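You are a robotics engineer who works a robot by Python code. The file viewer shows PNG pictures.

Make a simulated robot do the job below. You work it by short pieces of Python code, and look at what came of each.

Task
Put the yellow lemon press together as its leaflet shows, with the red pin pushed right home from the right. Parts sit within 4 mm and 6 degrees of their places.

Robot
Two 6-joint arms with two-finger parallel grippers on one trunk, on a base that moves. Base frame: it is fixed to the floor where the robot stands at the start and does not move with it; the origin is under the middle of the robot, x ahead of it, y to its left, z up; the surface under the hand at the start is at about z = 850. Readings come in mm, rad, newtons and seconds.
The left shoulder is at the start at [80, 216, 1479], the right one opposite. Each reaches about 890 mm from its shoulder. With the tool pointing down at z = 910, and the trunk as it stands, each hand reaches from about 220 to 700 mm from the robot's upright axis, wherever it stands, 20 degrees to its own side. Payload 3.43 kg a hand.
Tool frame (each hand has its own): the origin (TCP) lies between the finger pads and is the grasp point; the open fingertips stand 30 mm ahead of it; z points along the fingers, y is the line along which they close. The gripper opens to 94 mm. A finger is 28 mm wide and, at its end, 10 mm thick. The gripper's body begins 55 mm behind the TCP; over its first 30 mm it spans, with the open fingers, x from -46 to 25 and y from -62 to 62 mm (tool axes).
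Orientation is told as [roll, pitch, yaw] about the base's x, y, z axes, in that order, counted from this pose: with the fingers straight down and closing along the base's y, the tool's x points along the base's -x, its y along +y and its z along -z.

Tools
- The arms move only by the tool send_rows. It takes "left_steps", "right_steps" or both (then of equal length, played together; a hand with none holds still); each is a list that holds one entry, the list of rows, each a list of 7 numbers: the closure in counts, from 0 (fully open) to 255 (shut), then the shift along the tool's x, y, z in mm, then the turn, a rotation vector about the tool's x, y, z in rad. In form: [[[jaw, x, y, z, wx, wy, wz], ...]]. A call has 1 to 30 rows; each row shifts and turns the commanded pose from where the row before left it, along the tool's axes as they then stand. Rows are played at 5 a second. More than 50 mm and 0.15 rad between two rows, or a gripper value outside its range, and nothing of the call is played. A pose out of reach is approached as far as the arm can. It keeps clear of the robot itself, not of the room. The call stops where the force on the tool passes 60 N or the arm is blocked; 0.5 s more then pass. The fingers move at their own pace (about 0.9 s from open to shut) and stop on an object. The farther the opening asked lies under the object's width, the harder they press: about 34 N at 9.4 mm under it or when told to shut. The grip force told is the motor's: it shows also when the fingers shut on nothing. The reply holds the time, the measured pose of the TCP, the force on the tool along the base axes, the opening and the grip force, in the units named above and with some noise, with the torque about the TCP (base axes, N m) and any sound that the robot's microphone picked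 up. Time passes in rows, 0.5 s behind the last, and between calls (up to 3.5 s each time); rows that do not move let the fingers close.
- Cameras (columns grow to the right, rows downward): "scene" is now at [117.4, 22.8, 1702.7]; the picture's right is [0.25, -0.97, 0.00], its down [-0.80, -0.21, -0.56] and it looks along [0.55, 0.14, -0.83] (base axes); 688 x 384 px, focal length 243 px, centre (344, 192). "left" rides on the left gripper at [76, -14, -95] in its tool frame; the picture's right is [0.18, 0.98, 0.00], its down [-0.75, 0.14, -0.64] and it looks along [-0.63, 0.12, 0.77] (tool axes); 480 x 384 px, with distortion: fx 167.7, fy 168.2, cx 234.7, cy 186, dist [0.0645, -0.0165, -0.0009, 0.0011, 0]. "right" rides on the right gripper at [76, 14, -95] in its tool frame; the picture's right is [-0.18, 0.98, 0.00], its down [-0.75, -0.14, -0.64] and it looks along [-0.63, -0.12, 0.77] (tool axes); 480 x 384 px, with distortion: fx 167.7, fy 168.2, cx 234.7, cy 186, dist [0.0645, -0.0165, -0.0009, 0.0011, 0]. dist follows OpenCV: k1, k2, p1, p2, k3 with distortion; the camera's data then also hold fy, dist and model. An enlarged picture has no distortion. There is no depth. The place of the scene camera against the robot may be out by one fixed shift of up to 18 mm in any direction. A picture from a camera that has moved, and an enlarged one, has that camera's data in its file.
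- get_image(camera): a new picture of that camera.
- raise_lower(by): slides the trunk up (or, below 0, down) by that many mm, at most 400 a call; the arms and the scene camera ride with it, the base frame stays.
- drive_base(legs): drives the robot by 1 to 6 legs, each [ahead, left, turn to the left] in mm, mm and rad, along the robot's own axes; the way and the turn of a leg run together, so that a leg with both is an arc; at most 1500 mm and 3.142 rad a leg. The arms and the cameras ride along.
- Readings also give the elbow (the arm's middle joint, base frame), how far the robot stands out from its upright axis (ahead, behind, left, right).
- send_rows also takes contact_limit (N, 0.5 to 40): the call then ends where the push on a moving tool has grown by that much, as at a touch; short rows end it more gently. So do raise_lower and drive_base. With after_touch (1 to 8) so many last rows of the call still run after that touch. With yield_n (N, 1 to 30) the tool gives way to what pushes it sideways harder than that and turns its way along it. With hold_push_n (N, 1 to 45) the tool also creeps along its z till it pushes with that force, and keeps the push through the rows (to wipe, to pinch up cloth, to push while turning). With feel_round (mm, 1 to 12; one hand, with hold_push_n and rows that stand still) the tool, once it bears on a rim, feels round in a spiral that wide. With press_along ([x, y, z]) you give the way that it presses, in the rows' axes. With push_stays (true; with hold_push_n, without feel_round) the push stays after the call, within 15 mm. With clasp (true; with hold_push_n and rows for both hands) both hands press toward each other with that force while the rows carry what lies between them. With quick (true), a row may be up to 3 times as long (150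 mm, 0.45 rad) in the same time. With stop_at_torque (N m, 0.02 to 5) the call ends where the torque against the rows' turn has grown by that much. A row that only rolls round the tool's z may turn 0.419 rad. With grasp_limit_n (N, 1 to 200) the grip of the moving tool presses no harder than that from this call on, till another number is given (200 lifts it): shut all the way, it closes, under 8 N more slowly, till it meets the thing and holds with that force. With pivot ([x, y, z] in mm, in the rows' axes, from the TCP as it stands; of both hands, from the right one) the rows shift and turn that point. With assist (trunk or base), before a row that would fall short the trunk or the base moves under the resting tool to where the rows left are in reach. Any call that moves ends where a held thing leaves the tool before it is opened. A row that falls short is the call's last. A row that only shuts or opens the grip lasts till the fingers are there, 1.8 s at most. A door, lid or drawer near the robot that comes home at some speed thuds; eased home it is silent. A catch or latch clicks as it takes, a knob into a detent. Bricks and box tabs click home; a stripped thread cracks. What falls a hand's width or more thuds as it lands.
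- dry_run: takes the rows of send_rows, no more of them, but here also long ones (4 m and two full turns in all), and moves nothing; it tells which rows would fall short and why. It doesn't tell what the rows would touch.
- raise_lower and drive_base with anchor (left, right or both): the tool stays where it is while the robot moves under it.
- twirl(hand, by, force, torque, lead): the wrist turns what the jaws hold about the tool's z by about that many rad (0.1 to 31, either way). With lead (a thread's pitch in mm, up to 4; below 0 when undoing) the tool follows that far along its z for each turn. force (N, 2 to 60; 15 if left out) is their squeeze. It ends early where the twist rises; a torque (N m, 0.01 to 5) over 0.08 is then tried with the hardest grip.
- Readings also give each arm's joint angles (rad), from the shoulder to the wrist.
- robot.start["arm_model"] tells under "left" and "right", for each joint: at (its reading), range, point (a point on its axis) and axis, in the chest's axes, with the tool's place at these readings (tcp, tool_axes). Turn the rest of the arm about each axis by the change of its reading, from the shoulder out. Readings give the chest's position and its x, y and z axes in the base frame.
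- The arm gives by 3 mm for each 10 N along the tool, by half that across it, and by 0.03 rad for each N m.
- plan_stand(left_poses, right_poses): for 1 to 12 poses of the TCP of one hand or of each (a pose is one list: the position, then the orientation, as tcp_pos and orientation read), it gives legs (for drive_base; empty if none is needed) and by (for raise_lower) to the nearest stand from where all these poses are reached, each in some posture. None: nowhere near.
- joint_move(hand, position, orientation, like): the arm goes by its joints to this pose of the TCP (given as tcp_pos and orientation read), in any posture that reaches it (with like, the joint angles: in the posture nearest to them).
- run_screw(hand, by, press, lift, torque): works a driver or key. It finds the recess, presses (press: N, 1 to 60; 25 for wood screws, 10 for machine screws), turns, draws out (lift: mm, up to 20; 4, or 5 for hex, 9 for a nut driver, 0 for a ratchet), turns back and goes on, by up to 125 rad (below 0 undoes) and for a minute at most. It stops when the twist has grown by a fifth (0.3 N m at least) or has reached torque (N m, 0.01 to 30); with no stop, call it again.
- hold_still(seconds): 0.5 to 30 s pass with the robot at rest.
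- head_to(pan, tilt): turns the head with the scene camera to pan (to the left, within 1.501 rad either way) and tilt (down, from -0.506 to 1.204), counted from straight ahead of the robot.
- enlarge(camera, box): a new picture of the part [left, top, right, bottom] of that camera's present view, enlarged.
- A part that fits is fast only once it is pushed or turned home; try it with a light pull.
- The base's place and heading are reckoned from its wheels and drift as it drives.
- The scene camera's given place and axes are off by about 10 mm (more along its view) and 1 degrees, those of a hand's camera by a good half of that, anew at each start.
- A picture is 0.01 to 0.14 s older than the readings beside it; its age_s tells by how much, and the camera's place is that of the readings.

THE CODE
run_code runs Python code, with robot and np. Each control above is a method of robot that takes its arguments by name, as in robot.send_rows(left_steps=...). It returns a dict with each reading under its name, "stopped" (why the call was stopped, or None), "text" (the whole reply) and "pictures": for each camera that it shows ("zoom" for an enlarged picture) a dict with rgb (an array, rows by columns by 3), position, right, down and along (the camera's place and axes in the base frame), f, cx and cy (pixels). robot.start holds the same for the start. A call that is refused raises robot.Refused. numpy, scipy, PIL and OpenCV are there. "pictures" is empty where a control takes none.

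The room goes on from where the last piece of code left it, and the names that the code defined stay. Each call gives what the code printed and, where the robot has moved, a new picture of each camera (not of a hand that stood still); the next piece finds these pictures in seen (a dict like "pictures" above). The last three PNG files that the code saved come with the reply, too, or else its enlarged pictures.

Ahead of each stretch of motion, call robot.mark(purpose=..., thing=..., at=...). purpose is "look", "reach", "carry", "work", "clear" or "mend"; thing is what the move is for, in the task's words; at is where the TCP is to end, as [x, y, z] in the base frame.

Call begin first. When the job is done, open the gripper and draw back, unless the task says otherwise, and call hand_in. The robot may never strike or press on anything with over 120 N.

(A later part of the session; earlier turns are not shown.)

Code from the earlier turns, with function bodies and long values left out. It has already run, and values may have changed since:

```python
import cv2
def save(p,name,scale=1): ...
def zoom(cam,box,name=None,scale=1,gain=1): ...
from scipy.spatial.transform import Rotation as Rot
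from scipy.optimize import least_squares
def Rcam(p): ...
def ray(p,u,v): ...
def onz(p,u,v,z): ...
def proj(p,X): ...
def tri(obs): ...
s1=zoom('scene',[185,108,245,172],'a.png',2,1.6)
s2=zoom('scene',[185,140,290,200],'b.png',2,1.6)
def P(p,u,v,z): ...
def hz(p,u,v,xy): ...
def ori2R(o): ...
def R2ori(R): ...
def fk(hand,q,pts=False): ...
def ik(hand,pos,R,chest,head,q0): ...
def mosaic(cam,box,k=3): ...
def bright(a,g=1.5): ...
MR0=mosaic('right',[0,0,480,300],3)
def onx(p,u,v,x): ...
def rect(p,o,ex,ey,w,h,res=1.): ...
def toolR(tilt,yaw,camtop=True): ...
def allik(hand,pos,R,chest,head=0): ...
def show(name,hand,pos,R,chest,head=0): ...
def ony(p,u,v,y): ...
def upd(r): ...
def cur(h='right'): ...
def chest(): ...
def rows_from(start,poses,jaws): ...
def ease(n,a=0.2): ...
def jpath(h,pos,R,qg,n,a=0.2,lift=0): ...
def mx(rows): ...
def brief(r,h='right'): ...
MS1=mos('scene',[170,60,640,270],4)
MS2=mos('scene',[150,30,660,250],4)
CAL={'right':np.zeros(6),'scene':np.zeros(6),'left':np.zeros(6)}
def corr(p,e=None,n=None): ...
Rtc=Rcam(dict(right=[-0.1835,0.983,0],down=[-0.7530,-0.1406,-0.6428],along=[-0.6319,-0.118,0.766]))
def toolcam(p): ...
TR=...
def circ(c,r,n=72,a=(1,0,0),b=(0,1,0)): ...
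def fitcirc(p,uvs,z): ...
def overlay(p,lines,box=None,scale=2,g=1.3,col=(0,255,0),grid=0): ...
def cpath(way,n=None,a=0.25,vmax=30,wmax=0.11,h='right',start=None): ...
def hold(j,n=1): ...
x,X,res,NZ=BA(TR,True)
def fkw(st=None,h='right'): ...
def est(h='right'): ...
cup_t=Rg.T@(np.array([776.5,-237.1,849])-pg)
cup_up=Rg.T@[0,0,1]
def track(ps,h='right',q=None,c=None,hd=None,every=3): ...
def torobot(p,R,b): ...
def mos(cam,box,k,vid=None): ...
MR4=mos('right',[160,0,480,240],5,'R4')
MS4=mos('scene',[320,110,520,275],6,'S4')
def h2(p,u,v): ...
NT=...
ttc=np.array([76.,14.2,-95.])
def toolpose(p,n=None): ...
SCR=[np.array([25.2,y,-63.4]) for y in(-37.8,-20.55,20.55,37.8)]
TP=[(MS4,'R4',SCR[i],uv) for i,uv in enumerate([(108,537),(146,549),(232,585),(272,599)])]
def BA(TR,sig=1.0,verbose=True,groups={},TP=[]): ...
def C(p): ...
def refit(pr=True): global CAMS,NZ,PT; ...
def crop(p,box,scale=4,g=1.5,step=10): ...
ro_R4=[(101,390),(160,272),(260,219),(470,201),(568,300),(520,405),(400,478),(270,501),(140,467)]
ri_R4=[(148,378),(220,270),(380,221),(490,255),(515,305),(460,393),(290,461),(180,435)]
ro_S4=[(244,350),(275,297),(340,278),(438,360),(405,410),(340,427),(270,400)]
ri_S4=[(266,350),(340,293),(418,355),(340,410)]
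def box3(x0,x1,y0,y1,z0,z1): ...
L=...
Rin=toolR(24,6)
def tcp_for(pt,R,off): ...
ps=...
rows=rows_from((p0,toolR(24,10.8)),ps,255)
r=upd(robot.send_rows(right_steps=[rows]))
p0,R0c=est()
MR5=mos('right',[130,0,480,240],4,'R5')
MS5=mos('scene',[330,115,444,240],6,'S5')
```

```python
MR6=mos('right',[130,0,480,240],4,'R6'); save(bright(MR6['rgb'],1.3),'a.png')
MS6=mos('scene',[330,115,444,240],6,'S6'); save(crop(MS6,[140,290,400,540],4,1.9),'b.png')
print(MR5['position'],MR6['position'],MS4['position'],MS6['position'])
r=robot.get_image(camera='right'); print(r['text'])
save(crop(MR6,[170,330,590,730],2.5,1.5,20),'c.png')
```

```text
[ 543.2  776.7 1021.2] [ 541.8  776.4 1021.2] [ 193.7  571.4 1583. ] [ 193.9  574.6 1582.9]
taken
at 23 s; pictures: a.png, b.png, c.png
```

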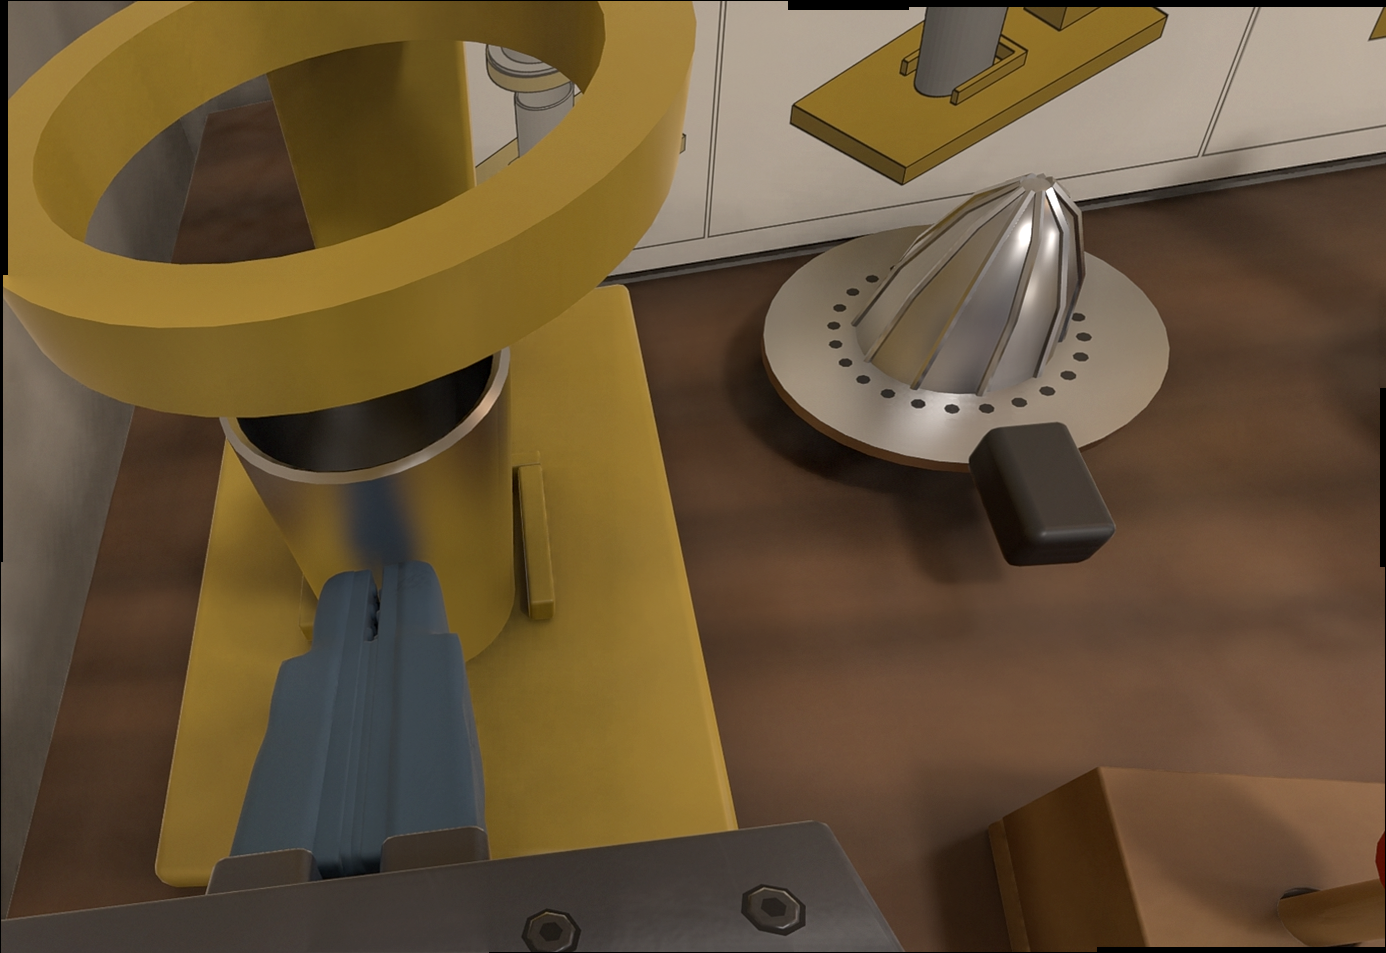

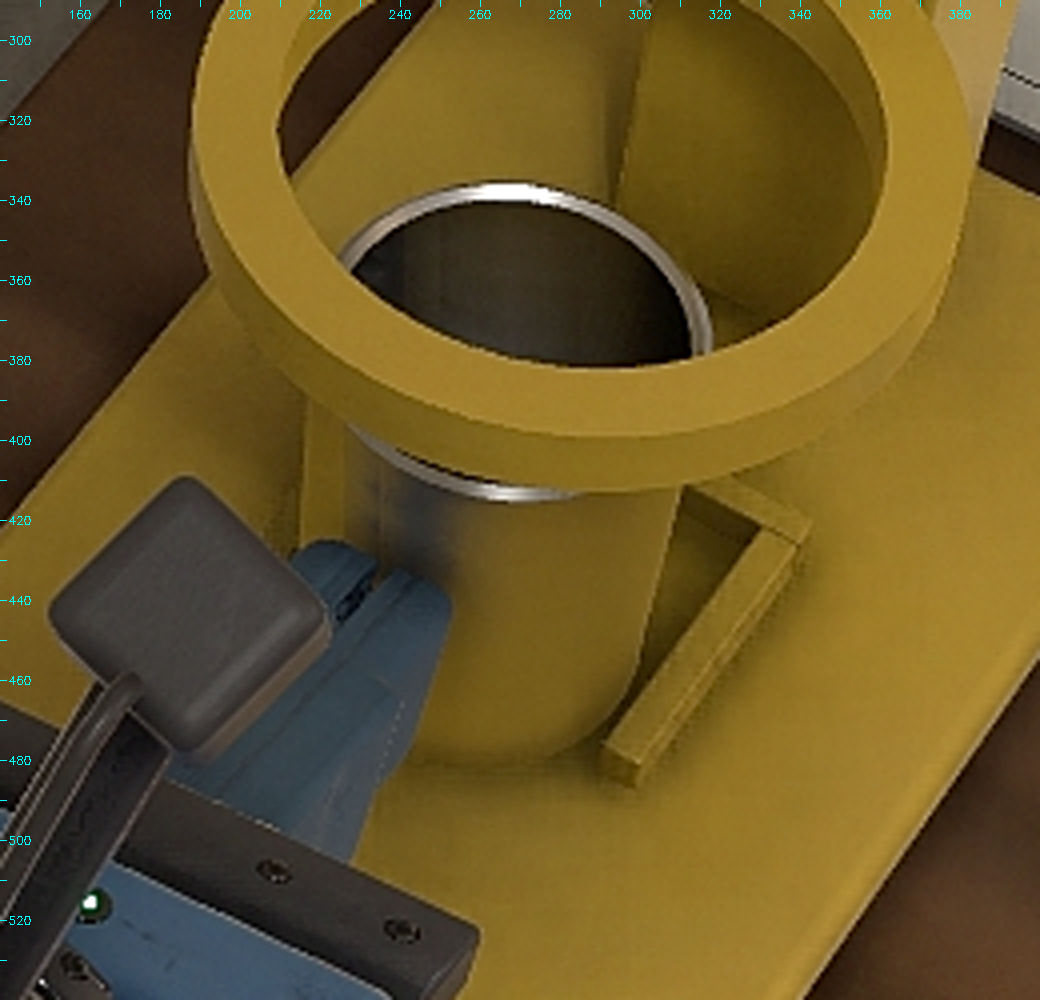

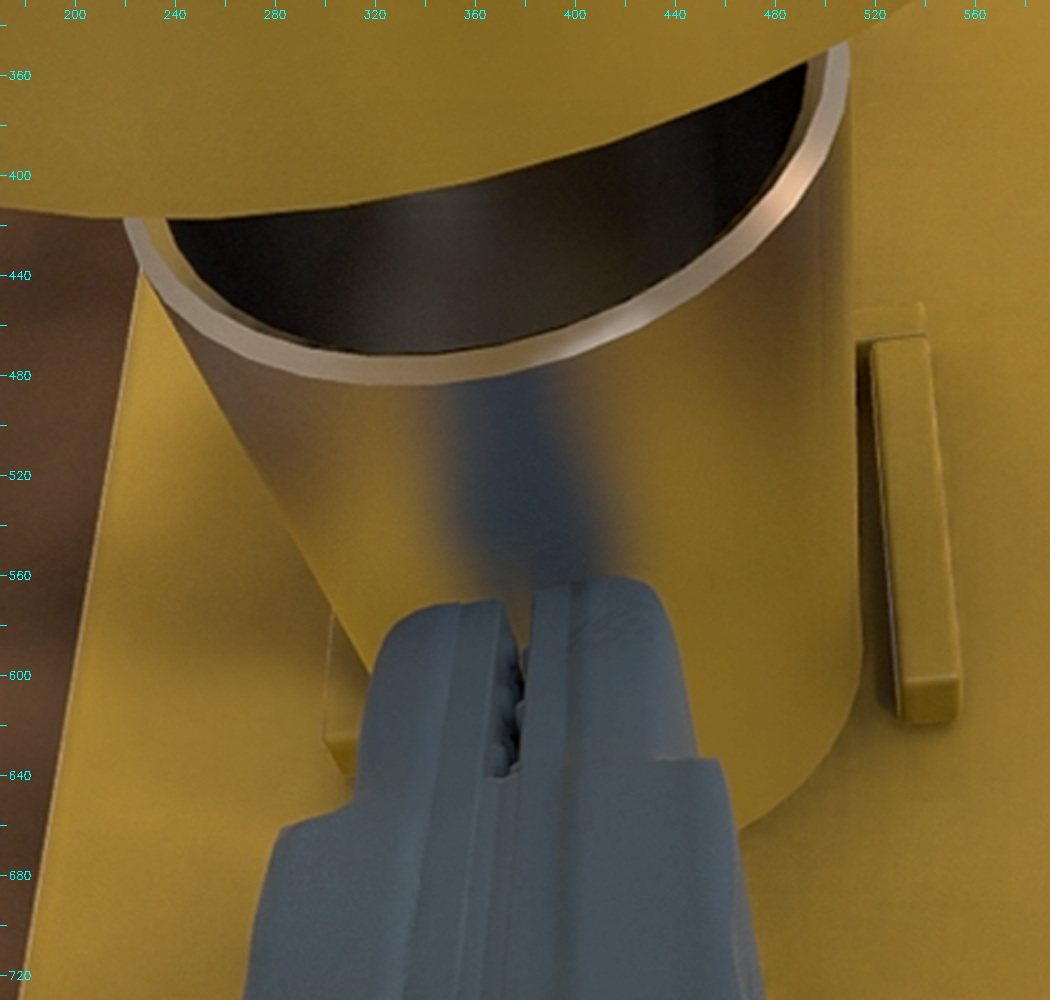

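```python
def plane(keys):
    X=np.array([PT[k] for k in keys]); c=X.mean(0); n=np.linalg.svd(X-c)[2][2]; return c,n*np.sign(-n[0])
def auto(name,ref,others,o,ex,ey,w,h,res=0.4,hw=18,sr=14,nmax=70,thr=0.85,mind=30):
    def prep(p):
        a=rect(C(p),o,ex,ey,w,h,res); g=cv2.cvtColor(a,cv2.COLOR_RGB2GRAY).astype(np.float32); return cv2.GaussianBlur(g,(0,0),1.2),g>0
    g0,m0=prep(ref); G=[prep(p) for p in others]
    mk=cv2.erode(m0.astype(np.uint8),np.ones((2*hw+5,)*2,np.uint8)); b=hw+sr+2; mk[:b]=0;mk[-b:]=0;mk[:,:b]=0;mk[:,-b:]=0
    F=cv2.goodFeaturesToTrack(g0,nmax,0.01,mind,mask=mk,blockSize=11)[:,0].astype(int)
    W=lambda u,v:np.array(o)+(u+.5)*res*np.array(ex)+(v+.5)*res*np.array(ey)
    for k in [k for k in NT if k.startswith('auto'+name)]: del NT[k]
    cnt={}
    for i,(u,v) in enumerate(F):
        t=[(ref,*proj(C(ref),W(u,v))[0])]; T=g0[v-hw:v+hw+1,u-hw:u+hw+1]
        for p,(g,m) in zip(others,G):
            sl=np.s_[v-hw-sr:v+hw+sr+1,u-hw-sr:u+hw+sr+1]
            if not m[sl].all(): continue
            c=cv2.matchTemplate(g[sl],T,cv2.TM_CCOEFF_NORMED); y,x=np.unravel_index(c.argmax(),c.shape)
            if c.max()<thr or not(0<x<2*sr and 0<y<2*sr): continue
            dx=.5*(c[y,x-1]-c[y,x+1])/(c[y,x-1]-2*c[y,x]+c[y,x+1]);dy=.5*(c[y-1,x]-c[y+1,x])/(c[y-1,x]-2*c[y,x]+c[y+1,x])
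            t.append((p,*proj(C(p),W(u+x-sr+dx,v+y-sr+dy))[0])); cnt[p['vid']]=cnt.get(p['vid'],0)+1
        if len(t)>2: NT['auto%s%d'%(name,i)]=t
    print(name,cnt)
def autoleaf(others):
    ks=[k for k in PT if k.startswith('autoL')] or ['l1','l2','l4','l5','l6']
    c,n=plane(ks); ex=np.cross([0,0,1],n);ex/=np.linalg.norm(ex); ex*=np.sign(-ex[1]); ey=np.cross(n,ex); ey*=np.sign(-ey[2])
    o=c+ex*((790-c[1])/ex[1]); o=o+ey*((1090-o[2])/ey[2])
    auto('L',MS4,others,o,ex,ey,400,270,nmax=90)
NT['l3']=[(MR4,860,349),(MS4,668,449.5),(MR6,903,184)]
NT['tip']=[(MR4,914,381),(MS4,619,473),(MR6,1036,183),h2(s2,844,161),h2(s1,1103,538)]
NT['l4'].append((MR6,793,106));NT['l5'].append((MR6,1167,16));NT['fenceBR'].append((MR6,538,451));NT['fenceFRi']+=[(MR6,531,601.5),(MS6,291,476)];NT['fenceFRo']+=[(MR6,554,600),(MS6,300,480.5)];NT['fenceBR'].append((MS6,343,421))
NT['blkBL'].append((MR6,1100,768))
TP+=[(MS6,'R6',SCR[2],(208.5,507.5)),(MS6,'R6',SCR[3],(240.5,522.7))]
refit(False)
autoleaf([MS1,MS2,MR0,MR4,MR6,MS6]); refit()
```

```text
right [5.321 0.804 1.096] [-3.492 10.662  1.092] sd [0.318 0.61  1.663] [1.908 1.934 1.729]
scene [ -5.412 -12.05    8.356] [ -8.758 -15.09   -5.059] sd [1.502 1.935 2.461] [2.262 1.762 1.875]
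rms 1.0240360971047786 sym (array([ 0.125,  0.163, -0.139, -0.443, -0.277, -0.761]), [array([ 13.205, -46.784,  29.668]), array([ 24.239, -38.164, -62.64 ]), array([ 24.457, -20.837, -62.723])]) groups [0.129 2.835 0.007] tp [ 2.315 -0.022  0.634  0.834 -0.157 -0.454 -2.033 -0.279 -0.377 -0.501 -1.01  -0.815]
 worst 21 S4 [-1.318 -8.936]
 worst 0 R0 [ 6.56  -3.447]
 worst 21 R4 [1.055 3.135]
 worst 21 R6 [2.703 2.356]
L {'R0': 50, 'R4': 21, 'S1': 72, 'S6': 25, 'R6': 2, 'S2': 2}
right [5.414 1.065 1.393] [-3.49   9.916  3.333] sd [0.263 0.561 1.596] [1.646 1.516 1.462]
scene [ -6.567 -12.734   8.518] [ -8.947 -12.612  -2.519] sd [1.122 1.677 2.324] [1.925 1.262 1.504]
rms 0.6344739823032791 sym (array([-0.424, -0.202, -0.337, -0.479, -0.23 , -0.842]), [array([ 12.956, -46.763,  29.724]), array([ 24.158, -37.992, -62.667]), array([ 24.297, -20.769, -62.738])]) groups [-1.966  0.758  0.006] tp [ 2.354  0.068  0.706  0.892 -0.013 -0.481 -1.862 -0.343 -0.394 -0.563 -1.005 -0.913]
 worst 21 S4 [-1.412 -9.199]
 worst 0 R0 [ 6.841 -3.423]
 worst 21 R4 [1.177 3.231]
 worst 21 R6 [2.707 2.371]
t0 [ 794.2 -309.7  854.1]
t1 [ 986.1 -308.5  851.1]
t2 [837.4  11.  908.2]
t3 [849.1 -11.4 927.7]
t4 [747.5  69.  865.3]
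t5 [749.1 -86.2 905.5]
t6 [620.8   6.9 878.2]
t7 [ 627.3 -178.1  876. ]
t8 [ 775.1 -233.   915.4]
t9 [621.2 490.4 919.5]
t10 [628.9 470.5 919.8]
t11 [745.1 536.1 920.9]
t12 [752.7 515.9 921.2]
tip [730.7 644.8 905.3]
blkBL [591.  668.4 885.1]
blkFR [536.7 626.2 884.8]
blkFL [543.3 674.6 884.8]
blkBR [584.3 618.7 885. ]
pin [564.5 647.1 923.5]
l1 [832.1 541.6 907.1]
l2 [816.8 513.7 879.3]
l3 [802.9 637.5 866.8]
l4 [818.9 675.2 887.3]
l5 [823.3 571.8 891.3]
l6 [846.8 732.4 935. ]
fenceBR [699.7 762.8 870.6]
brk [732.7 783.3 973.2]
fenceFRi [646.6 767.7 872.3]
fenceFRo [647.6 761.9 870.9]
cLFo [ 733.6  818.3 1051.9]
cLFi [ 733.2  809.3 1052.9]
cRFi [ 734.9  785.5 1052. ]
cRFo [ 735.5  776.7 1052. ]
cRBo [ 773.9  777.  1052.2]
cLBo [ 772.6  819.3 1052.3]
hole [ 751.9  776.  1038.7]
at 23 s; pictures: none, as the robot has not moved
```

```python
NT['l3']=[(MR4,860,349),(MR6,903,184)]; TR[0]=TR[0][1:]
refit(False); autoleaf([MS1,MS2,MR0,MR4,MR6,MS6]); refit(False)
ro_R6=[(5,282),(70,315),(200,327),(400,288),(560,205),(660,110),(695,30)]
ri_R6=[(33,170),(80,245),(210,264),(400,222),(560,120),(604,30),(150,45)]
for z in(970,972,974): print(z,fitcirc(C(MR4),ro_R4,z),fitcirc(C(MR6),ro_R6,z),fitcirc(C(MR6),ri_R6,z),'|',fitcirc(C(MS4),ro_S4,z))
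cr6=[(219,418),(240,457),(280,478),(330,484),(400,473),(460,441),(500,398),(510,360)]
cs6=[(225,355),(240,341),(266,335.3),(300,346),(318,374),(266,415.5),(240,408)]
for z in(928,931,934): print(z,fitcirc(C(MR6),cr6,z),fitcirc(C(MS6),cs6,z))
for k in('fenceBR','fenceFRi','fenceFRo','hole','pin','tip'): print(k,PT[k])
print('tool',toolpose(MR6,NZ['R6']),NZ['R6'],NZ['R4'],NZ['S4'],NZ['S6'])
print('fence L',onz(C(MR6),299,626,871),'R',onz(C(MR6),554,600,871),'inner back',onz(C(MR6),515,466,871),'foot',hz(C(MR6),553*2,618*2,PT['fenceFRo']))
save(crop(MS4,[80,510,310,630],5,2.2),'a.png')
```

```text
right [5.72  0.844 1.089] [-4.576  7.558  3.467] sd [0.268 0.561 1.599] [1.654 1.554 1.462]
scene [ -6.415 -12.357  10.246] [ -8.441 -12.238  -2.243] sd [1.119 1.678 2.339] [1.932 1.262 1.504]
rms 0.34576722167349405 sym (array([-0.573, -0.07 , -0.267, -0.467, -0.382, -0.974]), [array([ 13.235, -46.77 ,  29.542]), array([ 24.026, -38.353, -62.577]), array([ 24.067, -21.011, -62.57 ])]) groups [-2.88   3.173  0.006] tp [ 2.324  0.095  0.717  0.927  0.107 -0.421 -1.693 -0.272 -0.422 -0.463 -0.993 -0.802]
 worst 13 S4 [0.295 2.255]
 worst 91 S2 [ 1.928 -0.314]
 worst 76 S2 [ 1.887 -1.741]
 worst 10 S4 [-0.845  1.82 ]
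L {'R0': 49, 'R4': 21, 'S1': 75, 'S6': 22, 'R6': 3, 'S2': 1}
right [5.728 0.8   1.094] [-4.683  7.416  3.414] sd [0.265 0.56  1.597] [1.651 1.531 1.463]
scene [ -6.423 -12.084  10.439] [ -8.163 -12.488  -2.469] sd [1.111 1.667 2.343] [1.922 1.268 1.512]
rms 0.3662266912544048 sym (array([-0.568, -0.05 , -0.256, -0.51 , -0.422, -0.957]), [array([ 13.288, -46.744,  29.494]), array([ 24.043, -38.361, -62.55 ]), array([ 24.078, -21.018, -62.537])]) groups [-2.802  3.383  0.006] tp [ 2.295  0.05   0.694  0.885  0.095 -0.456 -1.699 -0.304 -0.413 -0.458 -0.981 -0.794]
 worst 71 S2 [ 3.276 -1.794]
 worst 71 R0 [ 2.682 -1.216]
 worst 13 S4 [0.262 2.27 ]
 worst 10 S4 [-0.845  1.809]
970 (array([672.47, 797.76,  53.89]), np.float64(1.38)) (array([675.04, 797.99,  55.14]), np.float64(0.45)) (array([672.51, 797.58,  41.81]), np.float64(1.85)) | (array([669.44, 797.97,  51.74]), np.float64(0.87))
972 (array([669.05, 796.89,  52.95]), np.float64(1.36)) (array([669.6 , 796.85,  52.88]), np.float64(0.43)) (array([667.18, 796.47,  40.1 ]), np.float64(1.78)) | (array([667.92, 797.28,  51.57]), np.float64(0.86))
974 (array([665.63, 796.01,  52.01]), np.float64(1.33)) (array([664.17, 795.72,  50.62]), np.float64(0.42)) (array([661.84, 795.35,  38.38]), np.float64(1.7)) | (array([666.39, 796.59,  51.4 ]), np.float64(0.86))
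928 (array([665.94, 799.41,  29.94]), np.float64(0.26)) (array([662.74, 799.36,  28.16]), np.float64(0.6))
931 (array([661.85, 798.45,  28.96]), np.float64(0.25)) (array([660.63, 798.39,  28.03]), np.float64(0.6))
934 (array([657.77, 797.49,  27.97]), np.float64(0.24)) (array([658.52, 797.43,  27.9 ]), np.float64(0.6))
fenceBR [699.424 762.966 870.89 ]
fenceFRi [646.384 767.746 872.717]
fenceFRo [647.425 762.002 871.249]
hole [ 751.142  775.9   1038.77 ]
pin [564.329 647.441 924.074]
tip [730.299 645.234 905.46 ]
tool (array([596.368, 794.642, 912.858]), array([[ 0.407,  0.095,  0.909],
       [ 0.043, -0.995,  0.085],
       [ 0.913,  0.005, -0.409]])) [ 0.523 -0.685 -0.067 -0.    -0.    -0.   ] [-0.74   0.502  0.021  0.    -0.     0.   ] [ 0.178  0.026 -0.035  0.001 -0.     0.   ] [ 0.042  0.156  0.054  0.    -0.     0.   ]
fence L [645.958 829.322 871.   ] R [647.534 761.957 871.   ] inner back [694.642 769.805 871.   ] foot [647.437 762.149 863.122]
at 23 s; pictures: a.png
```

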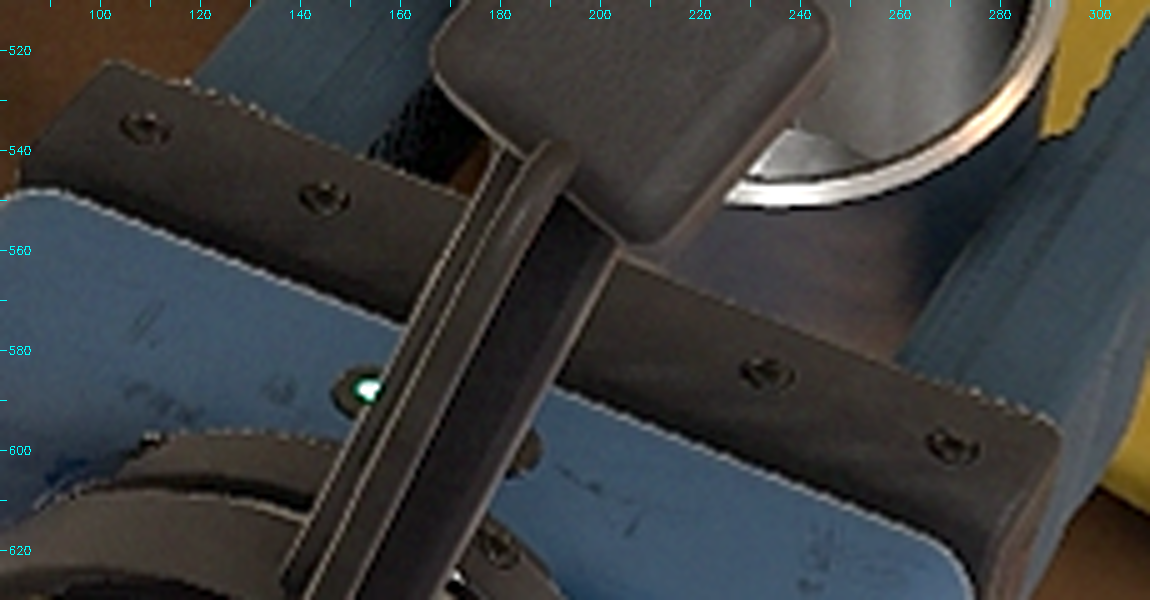

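```python
p0,R0c=est()
ps=[(p0+np.array(d),R0c) for d in[(0,0,-6),(0.5,0,-13),(2,-0.2,-17.5),(5,-0.5,-18.5),(8,-0.8,-18.5),(10.8,-1,-18.5),(12.6,-1,-18.5)]]
rows=rows_from((p0,R0c),ps,255)
robot.mark(purpose='mend',thing='cup of the lemon press',at=ps[-1][0].tolist())
r=upd(robot.send_rows(right_steps=[rows],contact_limit=4)); brief(r); print(est()[0])
MR7=mos('right',[130,0,480,240],4,'R7'); save(bright(MR7['rgb'],1.3),'a.png')
MS7=mos('scene',[330,115,444,240],6,'S7'); save(crop(MS7,[140,290,400,540],4,1.9),'b.png')
```

```text
stopped: stopped in row 7 (right hand): the force on the tool changed by as much as was asked; the commanded pose now lies on the row's line, as far along as the tool got | pos [607.3, 794.5, 893.7] ori [0.008, 1.15, -3.039] F [-1.2, 0.1, 0.0] T [0.0, -0.03, -0.03] open 0.0 26.5 q [-0.826, 0.347, 0.0, 1.175, -1.124, -1.114, -1.735] chest [91.9, 512.9, 1359.8] base [91.9, 511.3, 0.361]
  > right joints allow a turn about the tool's z of: [4.712, -1.222]
  > stopped in row 7 (right hand): the force on the tool changed by as much as was asked; the commanded pose now lies on the row's line, as far along as the tool got
[607.199 794.727 894.673]
at 25 s; pictures: scene, right, a.png, b.png
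```

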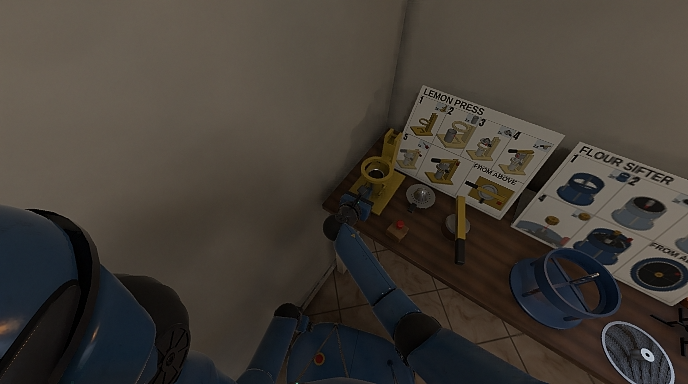

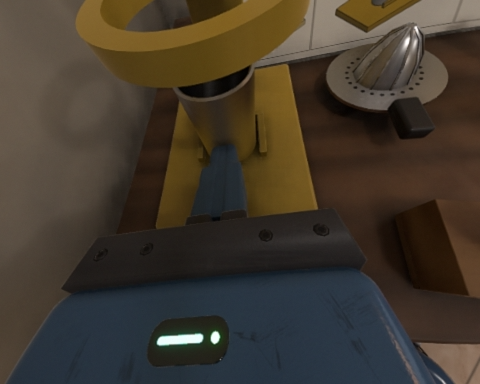

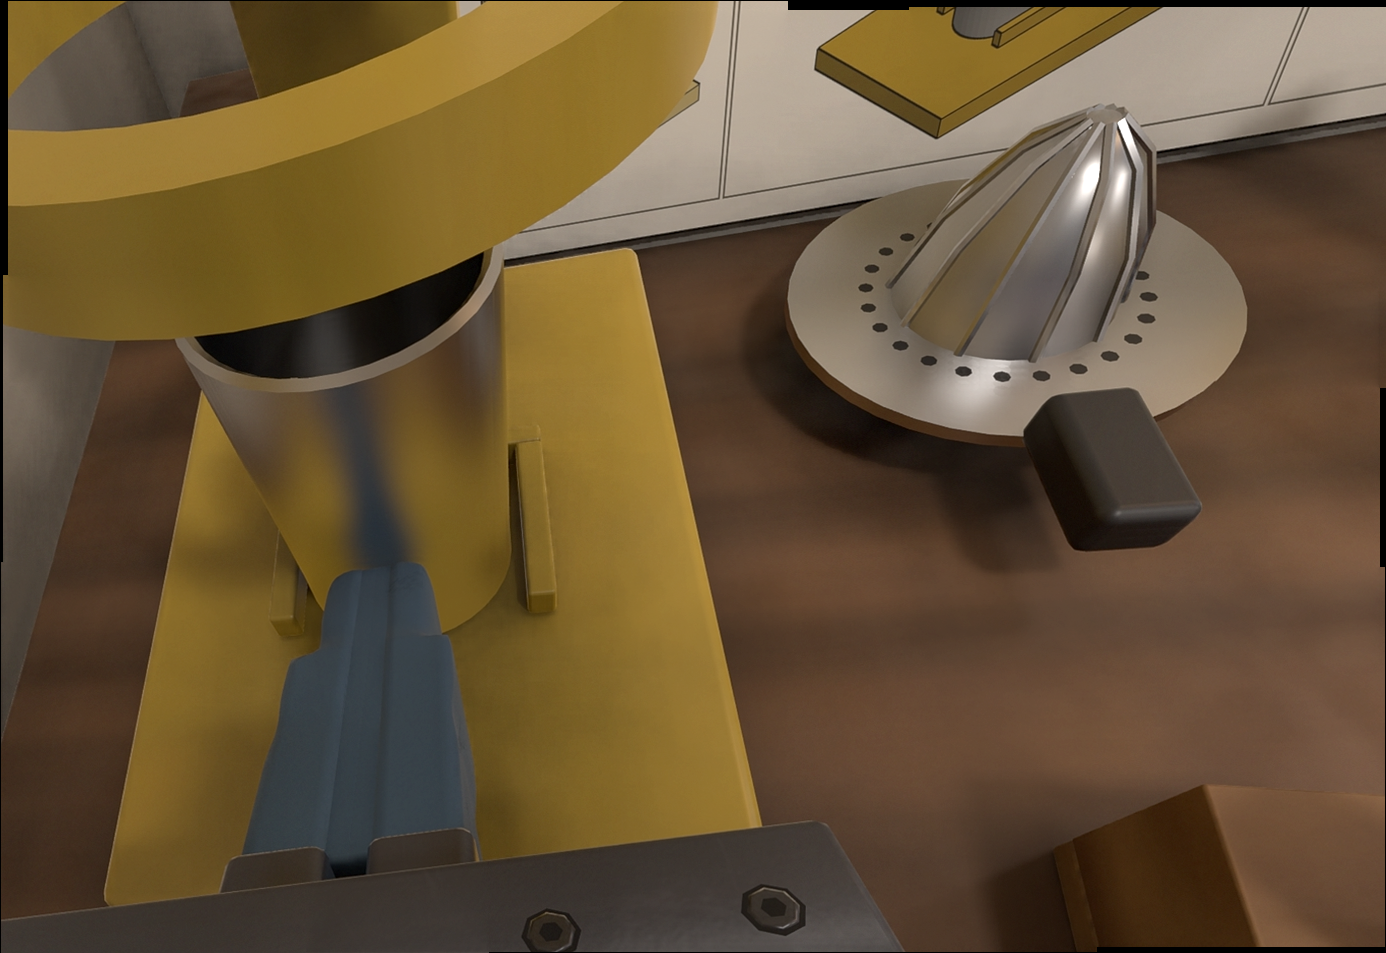

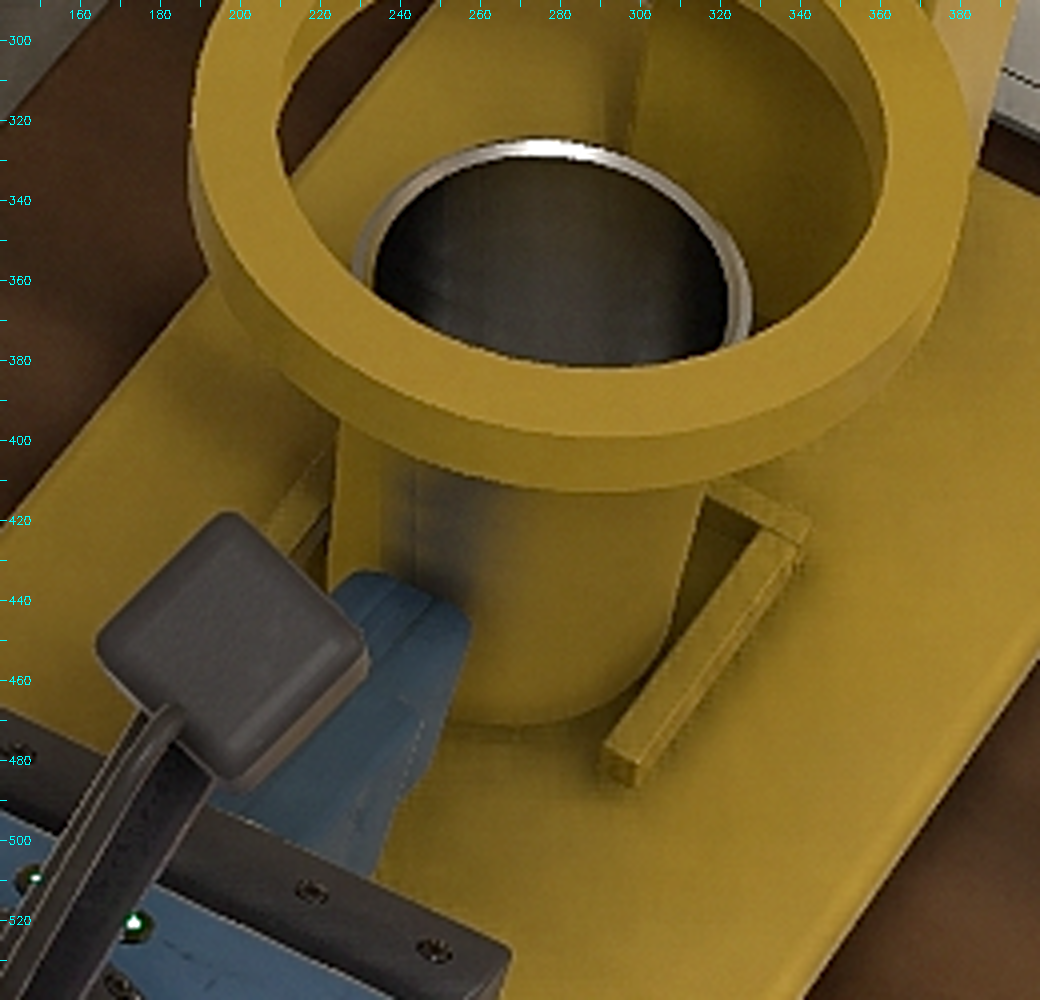

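```python
NT['tip'].append((MR7,1106,115));NT['l3'].append((MR7,937,137));NT['l4'].append((MR7,818,49));NT['fenceBR'].append((MR7,539,425));NT['fenceFRi'].append((MR7,530,595));NT['fenceFRo'].append((MR7,556,593));NT['blkBL'].append((MR7,1204,785))
NT['fenceBR'].append((MS7,343,421));NT['fenceFRo'].append((MS7,300,480.5))
SCR=[np.array([25.2,y,-63.4]) for y in(-36.2,-19.8,19.8,36.2)]
TP=[(MS4,'R4',SCR[i],uv) for i,uv in enumerate([(109,535.5),(145,549.5),(233.5,584.5),(270.5,599)])]+[(MS6,'R6',SCR[2],(208.5,507.5)),(MS6,'R6',SCR[3],(240.5,522.7)),(MS7,'R7',SCR[2],(217.8,512.5)),(MS7,'R7',SCR[3],(248.5,527.7))]
refit(False); autoleaf([MS1,MR0,MR4,MR6,MS6,MS7,MR7]); refit(False)
cs7=[(228,357),(240,336),(277,324.2),(310,335),(328,365),(327,374)]
cr7=[(176,340),(200,371),(245,388),(290,392),(360,381),(430,351),(480,308),(504,260)]
for z in(931,933,935): print(z,fitcirc(C(MR7),cr7,z),fitcirc(C(MS7),cs7,z))
for z in(971,973): print(z,fitcirc(C(MR6),ro_R6,z),fitcirc(C(MS4),ro_S4,z))
save(crop(MS4,[500,430,710,630],5,1.9),'a.png')
save(np.hstack([crop(MR7,[1000,370,1220,570],3,2.2),crop(MR4,[810,530,990,730],3,2.2)]),'b.png')
```

```text
right [5.678 0.708 1.184] [-4.732  7.376  3.258] sd [0.262 0.524 1.591] [1.604 1.518 1.439]
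scene [ -7.078 -12.712  11.08 ] [ -8.668 -12.23   -2.388] sd [1.068 1.624 2.295] [1.907 1.259 1.485]
rms 0.3898412466078861 sym (array([-0.532, -0.018, -0.238, -0.746, -0.635, -0.823]), [array([ 13.483, -46.603,  29.238]), array([ 24.177, -38.27 , -62.508]), array([ 24.214, -20.968, -62.493])]) groups [-2.842  3.731  0.007] tp [ 3.565  1.46   2.138  0.981 -1.22  -0.427 -2.411 -0.866 -0.66  -0.534 -1.992 -1.229 -0.536 -0.64  -1.56  -1.469]
 worst 71 S2 [ 3.415 -1.806]
 worst 71 R0 [ 2.811 -1.25 ]
 worst 13 S4 [0.223 2.455]
 worst 10 S4 [-0.866  1.841]
L {'R0': 50, 'R4': 22, 'S1': 75, 'S6': 19, 'R6': 3, 'S7': 22}
right [5.782 0.642 1.064] [-4.847  6.476  2.694] sd [0.261 0.52  1.589] [1.595 1.511 1.434]
scene [ -6.988 -12.248  12.356] [ -8.547 -12.878  -3.419] sd [1.059 1.616 2.304] [1.91  1.258 1.49 ]
rms 0.32266535592682977 sym (array([-0.455,  0.137, -0.155, -0.853, -0.852, -0.897]), [array([ 13.68 , -46.538,  28.977]), array([ 24.103, -38.409, -62.491]), array([ 24.117, -21.058, -62.443])]) groups [-2.67   5.594  0.007] tp [ 3.498  1.377  2.096  0.92  -1.196 -0.433 -2.358 -0.848 -0.608 -0.535 -1.92  -1.206 -0.6   -0.792 -1.604 -1.599]
 worst 13 S4 [0.157 2.47 ]
 worst 10 S4 [-0.882  1.821]
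 worst 10 R0 [1.291 1.611]
 worst 13 R7 [-0.842 -1.534]
931 (array([674.81, 799.04,  29.63]), np.float64(0.23)) (array([670.3 , 799.1 ,  27.95]), np.float64(0.04))
933 (array([671.34, 798.21,  28.79]), np.float64(0.22)) (array([668.87, 798.46,  27.86]), np.float64(0.04))
935 (array([667.87, 797.39,  27.95]), np.float64(0.21)) (array([667.43, 797.81,  27.78]), np.float64(0.04))
971 (array([671.55, 797.57,  53.68]), np.float64(0.44)) (array([667.92, 798.17,  51.5 ]), np.float64(0.87))
973 (array([666.11, 796.42,  51.43]), np.float64(0.42)) (array([666.39, 797.48,  51.33]), np.float64(0.87))
at 25 s; pictures: a.png, b.png
```

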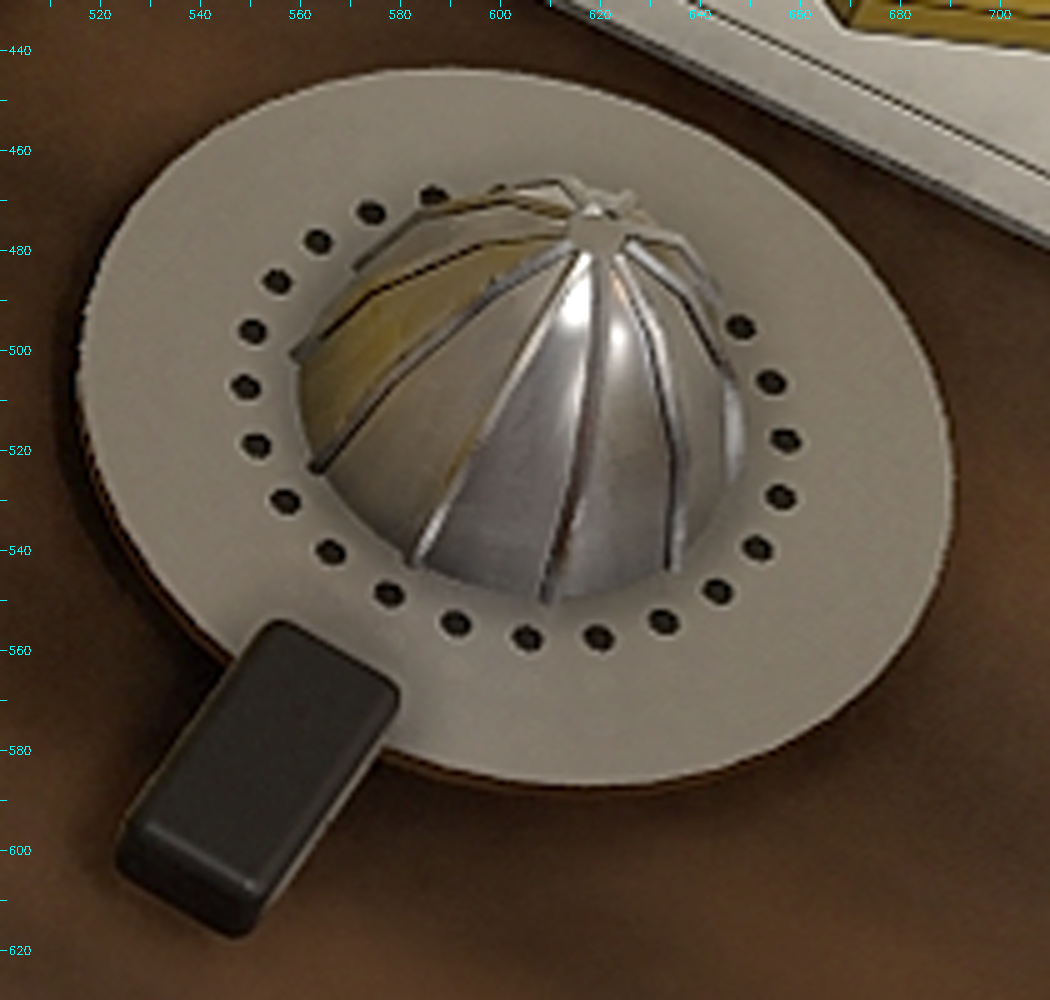

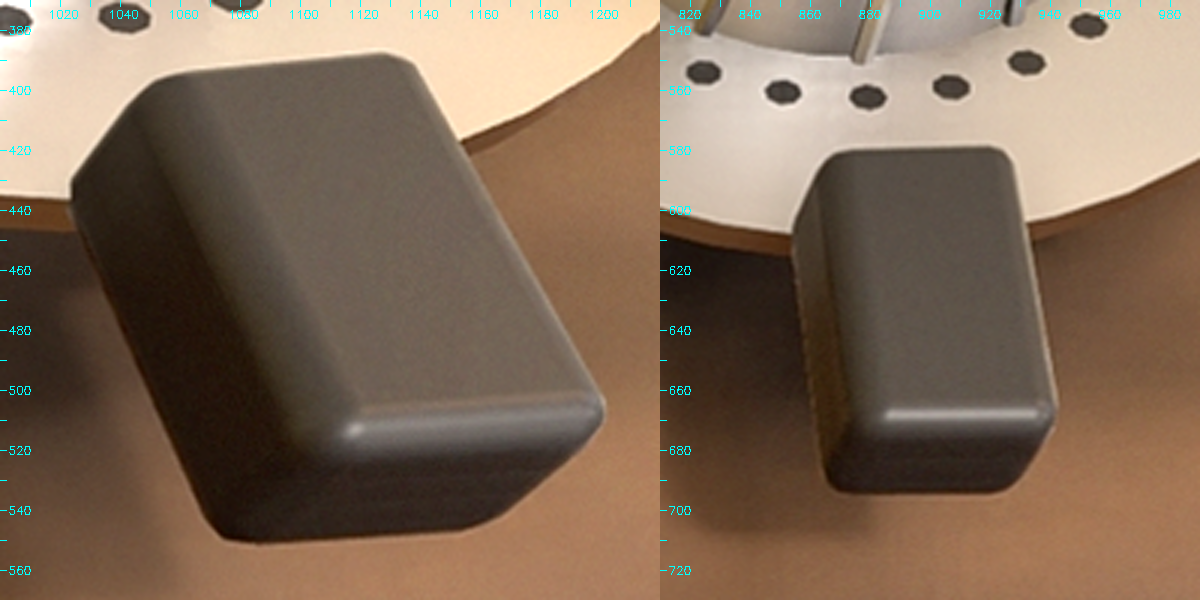

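```python
def BA(TR,sig=0.8,verbose=True,groups={},TP=[]):
    views={}
    for t in TR:
        for o in t: views.setdefault(o[0]['vid'],o[0])
    vids=list(views); nv=len(vids); gs=sorted(set(groups.values())); ng=len(gs)
    vi=np.array([vids.index(o[0]['vid']) for t in TR for o in t]); pi=np.array([i for i,t in enumerate(TR) for o in t])
    xy=np.array([[(o[1]-o[0]['cx'])/o[0]['f'],(o[2]-o[0]['cy'])/o[0]['f']] for t in TR for o in t]); ff=np.array([min(o[0]['f'],1100 if o[0]['cam']=='scene' else 650) for t in TR for o in t])
    X0=np.array([tri([(C(o[0]),o[1],o[2]) for o in t])[0] for t in TR])
    nc=12+6*nv+3*ng+4; g0=12+6*nv
    C0=np.array([views[v]['position'] for v in vids]);R0_=np.array([Rcam(views[v]) for v in vids]); isr=np.array([views[v]['cam']=='right' for v in vids])
    gi=np.array([gs.index(groups[v])+1 if v in groups else 0 for v in vids])
    def cams(x,cal=True):
        e=np.where(isr[:,None],x[:6],x[6:12])*cal; n=x[12:g0].reshape(-1,6); g=np.r_[np.zeros(3),x[g0:-4]].reshape(-1,3)[gi]
        pos=C0+np.einsum('nij,nj->ni',R0_,e[:,:3])+n[:,:3]; R=Rot.from_rotvec(n[:,3:]).as_matrix()@R0_@Rot.from_rotvec(e[:,3:]).as_matrix()
        G=Rot.from_rotvec(g*[0,0,1]).as_matrix(); return np.einsum('nij,nj->ni',G,pos)+g*[1,1,0],G@R
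    def pts(C,Rm):
        d=np.einsum('nij,nj->ni',Rm[vi],np.c_[xy,np.ones(len(xy))]); d/=np.linalg.norm(d,axis=1)[:,None]
        w=(ff/np.linalg.norm(X0[pi]-C[vi],axis=1))**2
        M=(np.eye(3)-d[:,:,None]*d[:,None,:])*w[:,None,None]; A=np.zeros((len(TR),3,3));b=np.zeros((len(TR),3))
        np.add.at(A,pi,M);np.add.at(b,pi,np.einsum('nij,nj->ni',M,C[vi])); return np.linalg.solve(A,b[...,None])[...,0]
    def rep(x):
        C,Rm=cams(x); X=pts(C,Rm); c=np.einsum('nij,ni->nj',Rm[vi],X[pi]-C[vi]); return (c[:,:2]/c[:,2:]-xy)*ff[:,None],X
    def scr(x): return [np.array([x[-4],y,x[-3]]) for y in(-x[-2],-x[-1],x[-1],x[-2])]
    def tp(x):
        C,Rm=cams(x);Cn,Rn=cams(x,False);out=[];S=scr(x)
        for p,hv,k,uv in TP:
            i,j=vids.index(p['vid']),vids.index(hv); X=Cn[j]+Rn[j]@Rtc.T@(S[k]-ttc); c=Rm[i].T@(X-C[i])
            out+=[(c[0]/c[2]*p['f']+p['cx']-uv[0]),(c[1]/c[2]*p['f']+p['cy']-uv[1])]
        return np.array(out)
    tc0=toolcam({k:v for k,v in MR0.items() if k!='rgb'})
    def sym(x):
        tc=corr(tc0,x[:6]); a=ony(tc,492,456,-47.05);b=ony(tc,842,396,47.05)
        return np.r_[(proj(tc,scr(x))-[(296,755),(429,740),(790,701),(957,682)]).ravel()/2.5,(a-b)[[0,2]]/1.0,((a[2]+b[2])/2-30)/1.5],(a,b)
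    def f(x):
        r_=rep(x)[0].ravel()/sig; r_=np.sign(r_)*np.sqrt(2*4*(np.sqrt(1+r_**2/4)-1))
        pri=np.r_[x[:3]/4,x[3:6]/.008,x[6:9]/12,x[9:12]/.014,(x[12:g0].reshape(-1,6)/[.6,.6,.6,.001,.001,.001]).ravel(),(x[g0:-4].reshape(-1,3)/[30,30,.03]).ravel()]
        return np.r_[r_,pri,sym(x)[0],tp(x)]
    x0=np.zeros(nc);x0[:6]=CAL['right'];x0[6:12]=CAL['scene'];x0[-4:]=[24,-62.5,39,21.3]
    sc=np.r_[np.tile([1,1,1,.002,.002,.002],2+nv),np.tile([1,1,.002],ng),np.ones(4)]
    s=least_squares(lambda y:f((y-100)*sc),x0/sc+100,diff_step=1e-6,max_nfev=25); xx=(s.x-100)*sc; r_,X=rep(xx)
    sd=np.sqrt(np.diag(np.linalg.inv(s.jac.T@s.jac)))*sc
    if verbose:
        print('right',xx[:3],xx[3:6]*1000,'sd',sd[:3],sd[3:6]*1000);print('scene',xx[6:9],xx[9:12]*1000,'sd',sd[6:9],sd[9:12]*1000);print('rms',np.sqrt((r_**2).mean()),'sym',sym(xx),'groups,screws',xx[g0:],'tp',tp(xx))
        names=['t%d'%i for i in range(len(TR)-len(NT))]+list(NT)
        for k in np.argsort(-np.abs(r_).max(1))[:3]: print(' worst',names[pi[k]],vids[vi[k]],r_[k])
    Cc,Rm=cams(xx)
    return xx,X,r_,{v:(Cc[k],Rm[k]) for k,v in enumerate(vids)},{v:xx[12+6*k:18+6*k] for k,v in enumerate(vids)}
TP=[(MS4,'R4',i,uv) for i,uv in enumerate([(109,535.5),(145,549.5),(233.5,584.5),(270.5,599)])]+[(MS6,'R6',2,(208.5,507.5)),(MS6,'R6',3,(240.5,522.7)),(MS7,'R7',2,(217.8,512.5)),(MS7,'R7',3,(248.5,527.7))]
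NT['tip'][1]=(MS4,619.5,476.5)
NT['sh0']=[(MS4,577.8,548.7),(MR4,879.5,562.3),(MR7,1002,376.5),(MR6,952,408.5)]
NT['sh6']=[(MS4,549,507.2),(MR4,784.5,529.5),(MR7,880,327),(MR6,845.5,362.5)]
NT['sh5']=[(MS4,643.5,548),(MR4,974.5,505.5),(MR7,1146,318),(MR6,1081,356.5)]
refit(False)
for k in('tip','sh0','sh6','sh5','pin','hole'): print(k,PT[k])
zf=np.mean([PT[k][2] for k in('sh0','sh6','sh5')])
print(zf,fitcirc(C(MS4),[(515.5,503),(540,458),(590,443.3),(660,470),(690.7,526),(665,574),(615,587)],zf),fitcirc(C(MR7),[(787.5,300),(840,219),(940,185),(1200,232),(1247,315),(1200,388),(1000,435),(880,405)],zf))
print('handle',tri([(C(MS4),550,609),(C(MR7),1202,503),(C(MR4),942,667)]),tri([(C(MS4),525,595),(C(MR7),1112,516),(C(MR4),879,670)]),tri([(C(MS4),555,552),(C(MR7),1053,395),(C(MR4),867,579)]),tri([(C(MS4),582,567),(C(MR7),1135,385),(C(MR4),927,577)]))
```

```text
right [6.204 1.339 1.109] [-4.407  5.95   3.462] sd [0.287 0.656 1.621] [1.487 1.24  1.43 ]
scene [-6.711 -7.892  9.768] [ -4.542 -13.104  -3.618] sd [1.098 1.638 2.22 ] [1.735 1.167 1.425]
rms 0.8900411652036716 sym (array([-0.009, -0.034,  0.115,  0.08 ,  0.296, -0.28 ,  0.653, -0.093,  0.06 ,  0.492, -0.117]), (array([ 12.448, -47.05 ,  30.071]), array([12.388, 47.05 , 29.579]))) groups,screws [ -3.682   2.075   0.006  22.678 -62.304  39.157  21.442] tp [ 0.725  0.317  0.231  0.298 -0.273 -0.052 -0.053  0.103  0.107  0.319 -0.336 -0.012 -0.028  0.051  0.101 -0.563]
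 worst sh0 R4 [-9.225 -1.108]
 worst sh5 R4 [0.213 8.656]
 worst sh6 R4 [-6.115 -8.538]
tip [729.974 644.947 904.215]
sh0 [710.039 645.032 857.326]
sh6 [722.51  673.681 865.502]
sh5 [719.337 614.701 864.194]
pin [564.066 647.174 922.541]
hole [ 750.167  775.569 1038.636]
862.3407695038377 (array([733.35, 645.42,  50.35]), np.float64(0.28)) (array([735.55, 640.69,  51.26]), np.float64(1.01))
handle (array([648.951, 640.025, 876.857]), [0.6890333559459935, 0.5895242914424773, 0.10342024586783183]) (array([648.622, 655.509, 876.649]), [0.3420481863666976, 0.22184179515384914, 0.445863741956808]) (array([682.789, 654.455, 876.678]), [0.3311744653352588, 0.44018405712600567, 0.266825548559291]) (array([683.688, 637.8  , 875.522]), [0.1032326965285701, 0.17019779960570955, 0.23440001991280246])
at 25 s; pictures: none, as the robot has not moved
```

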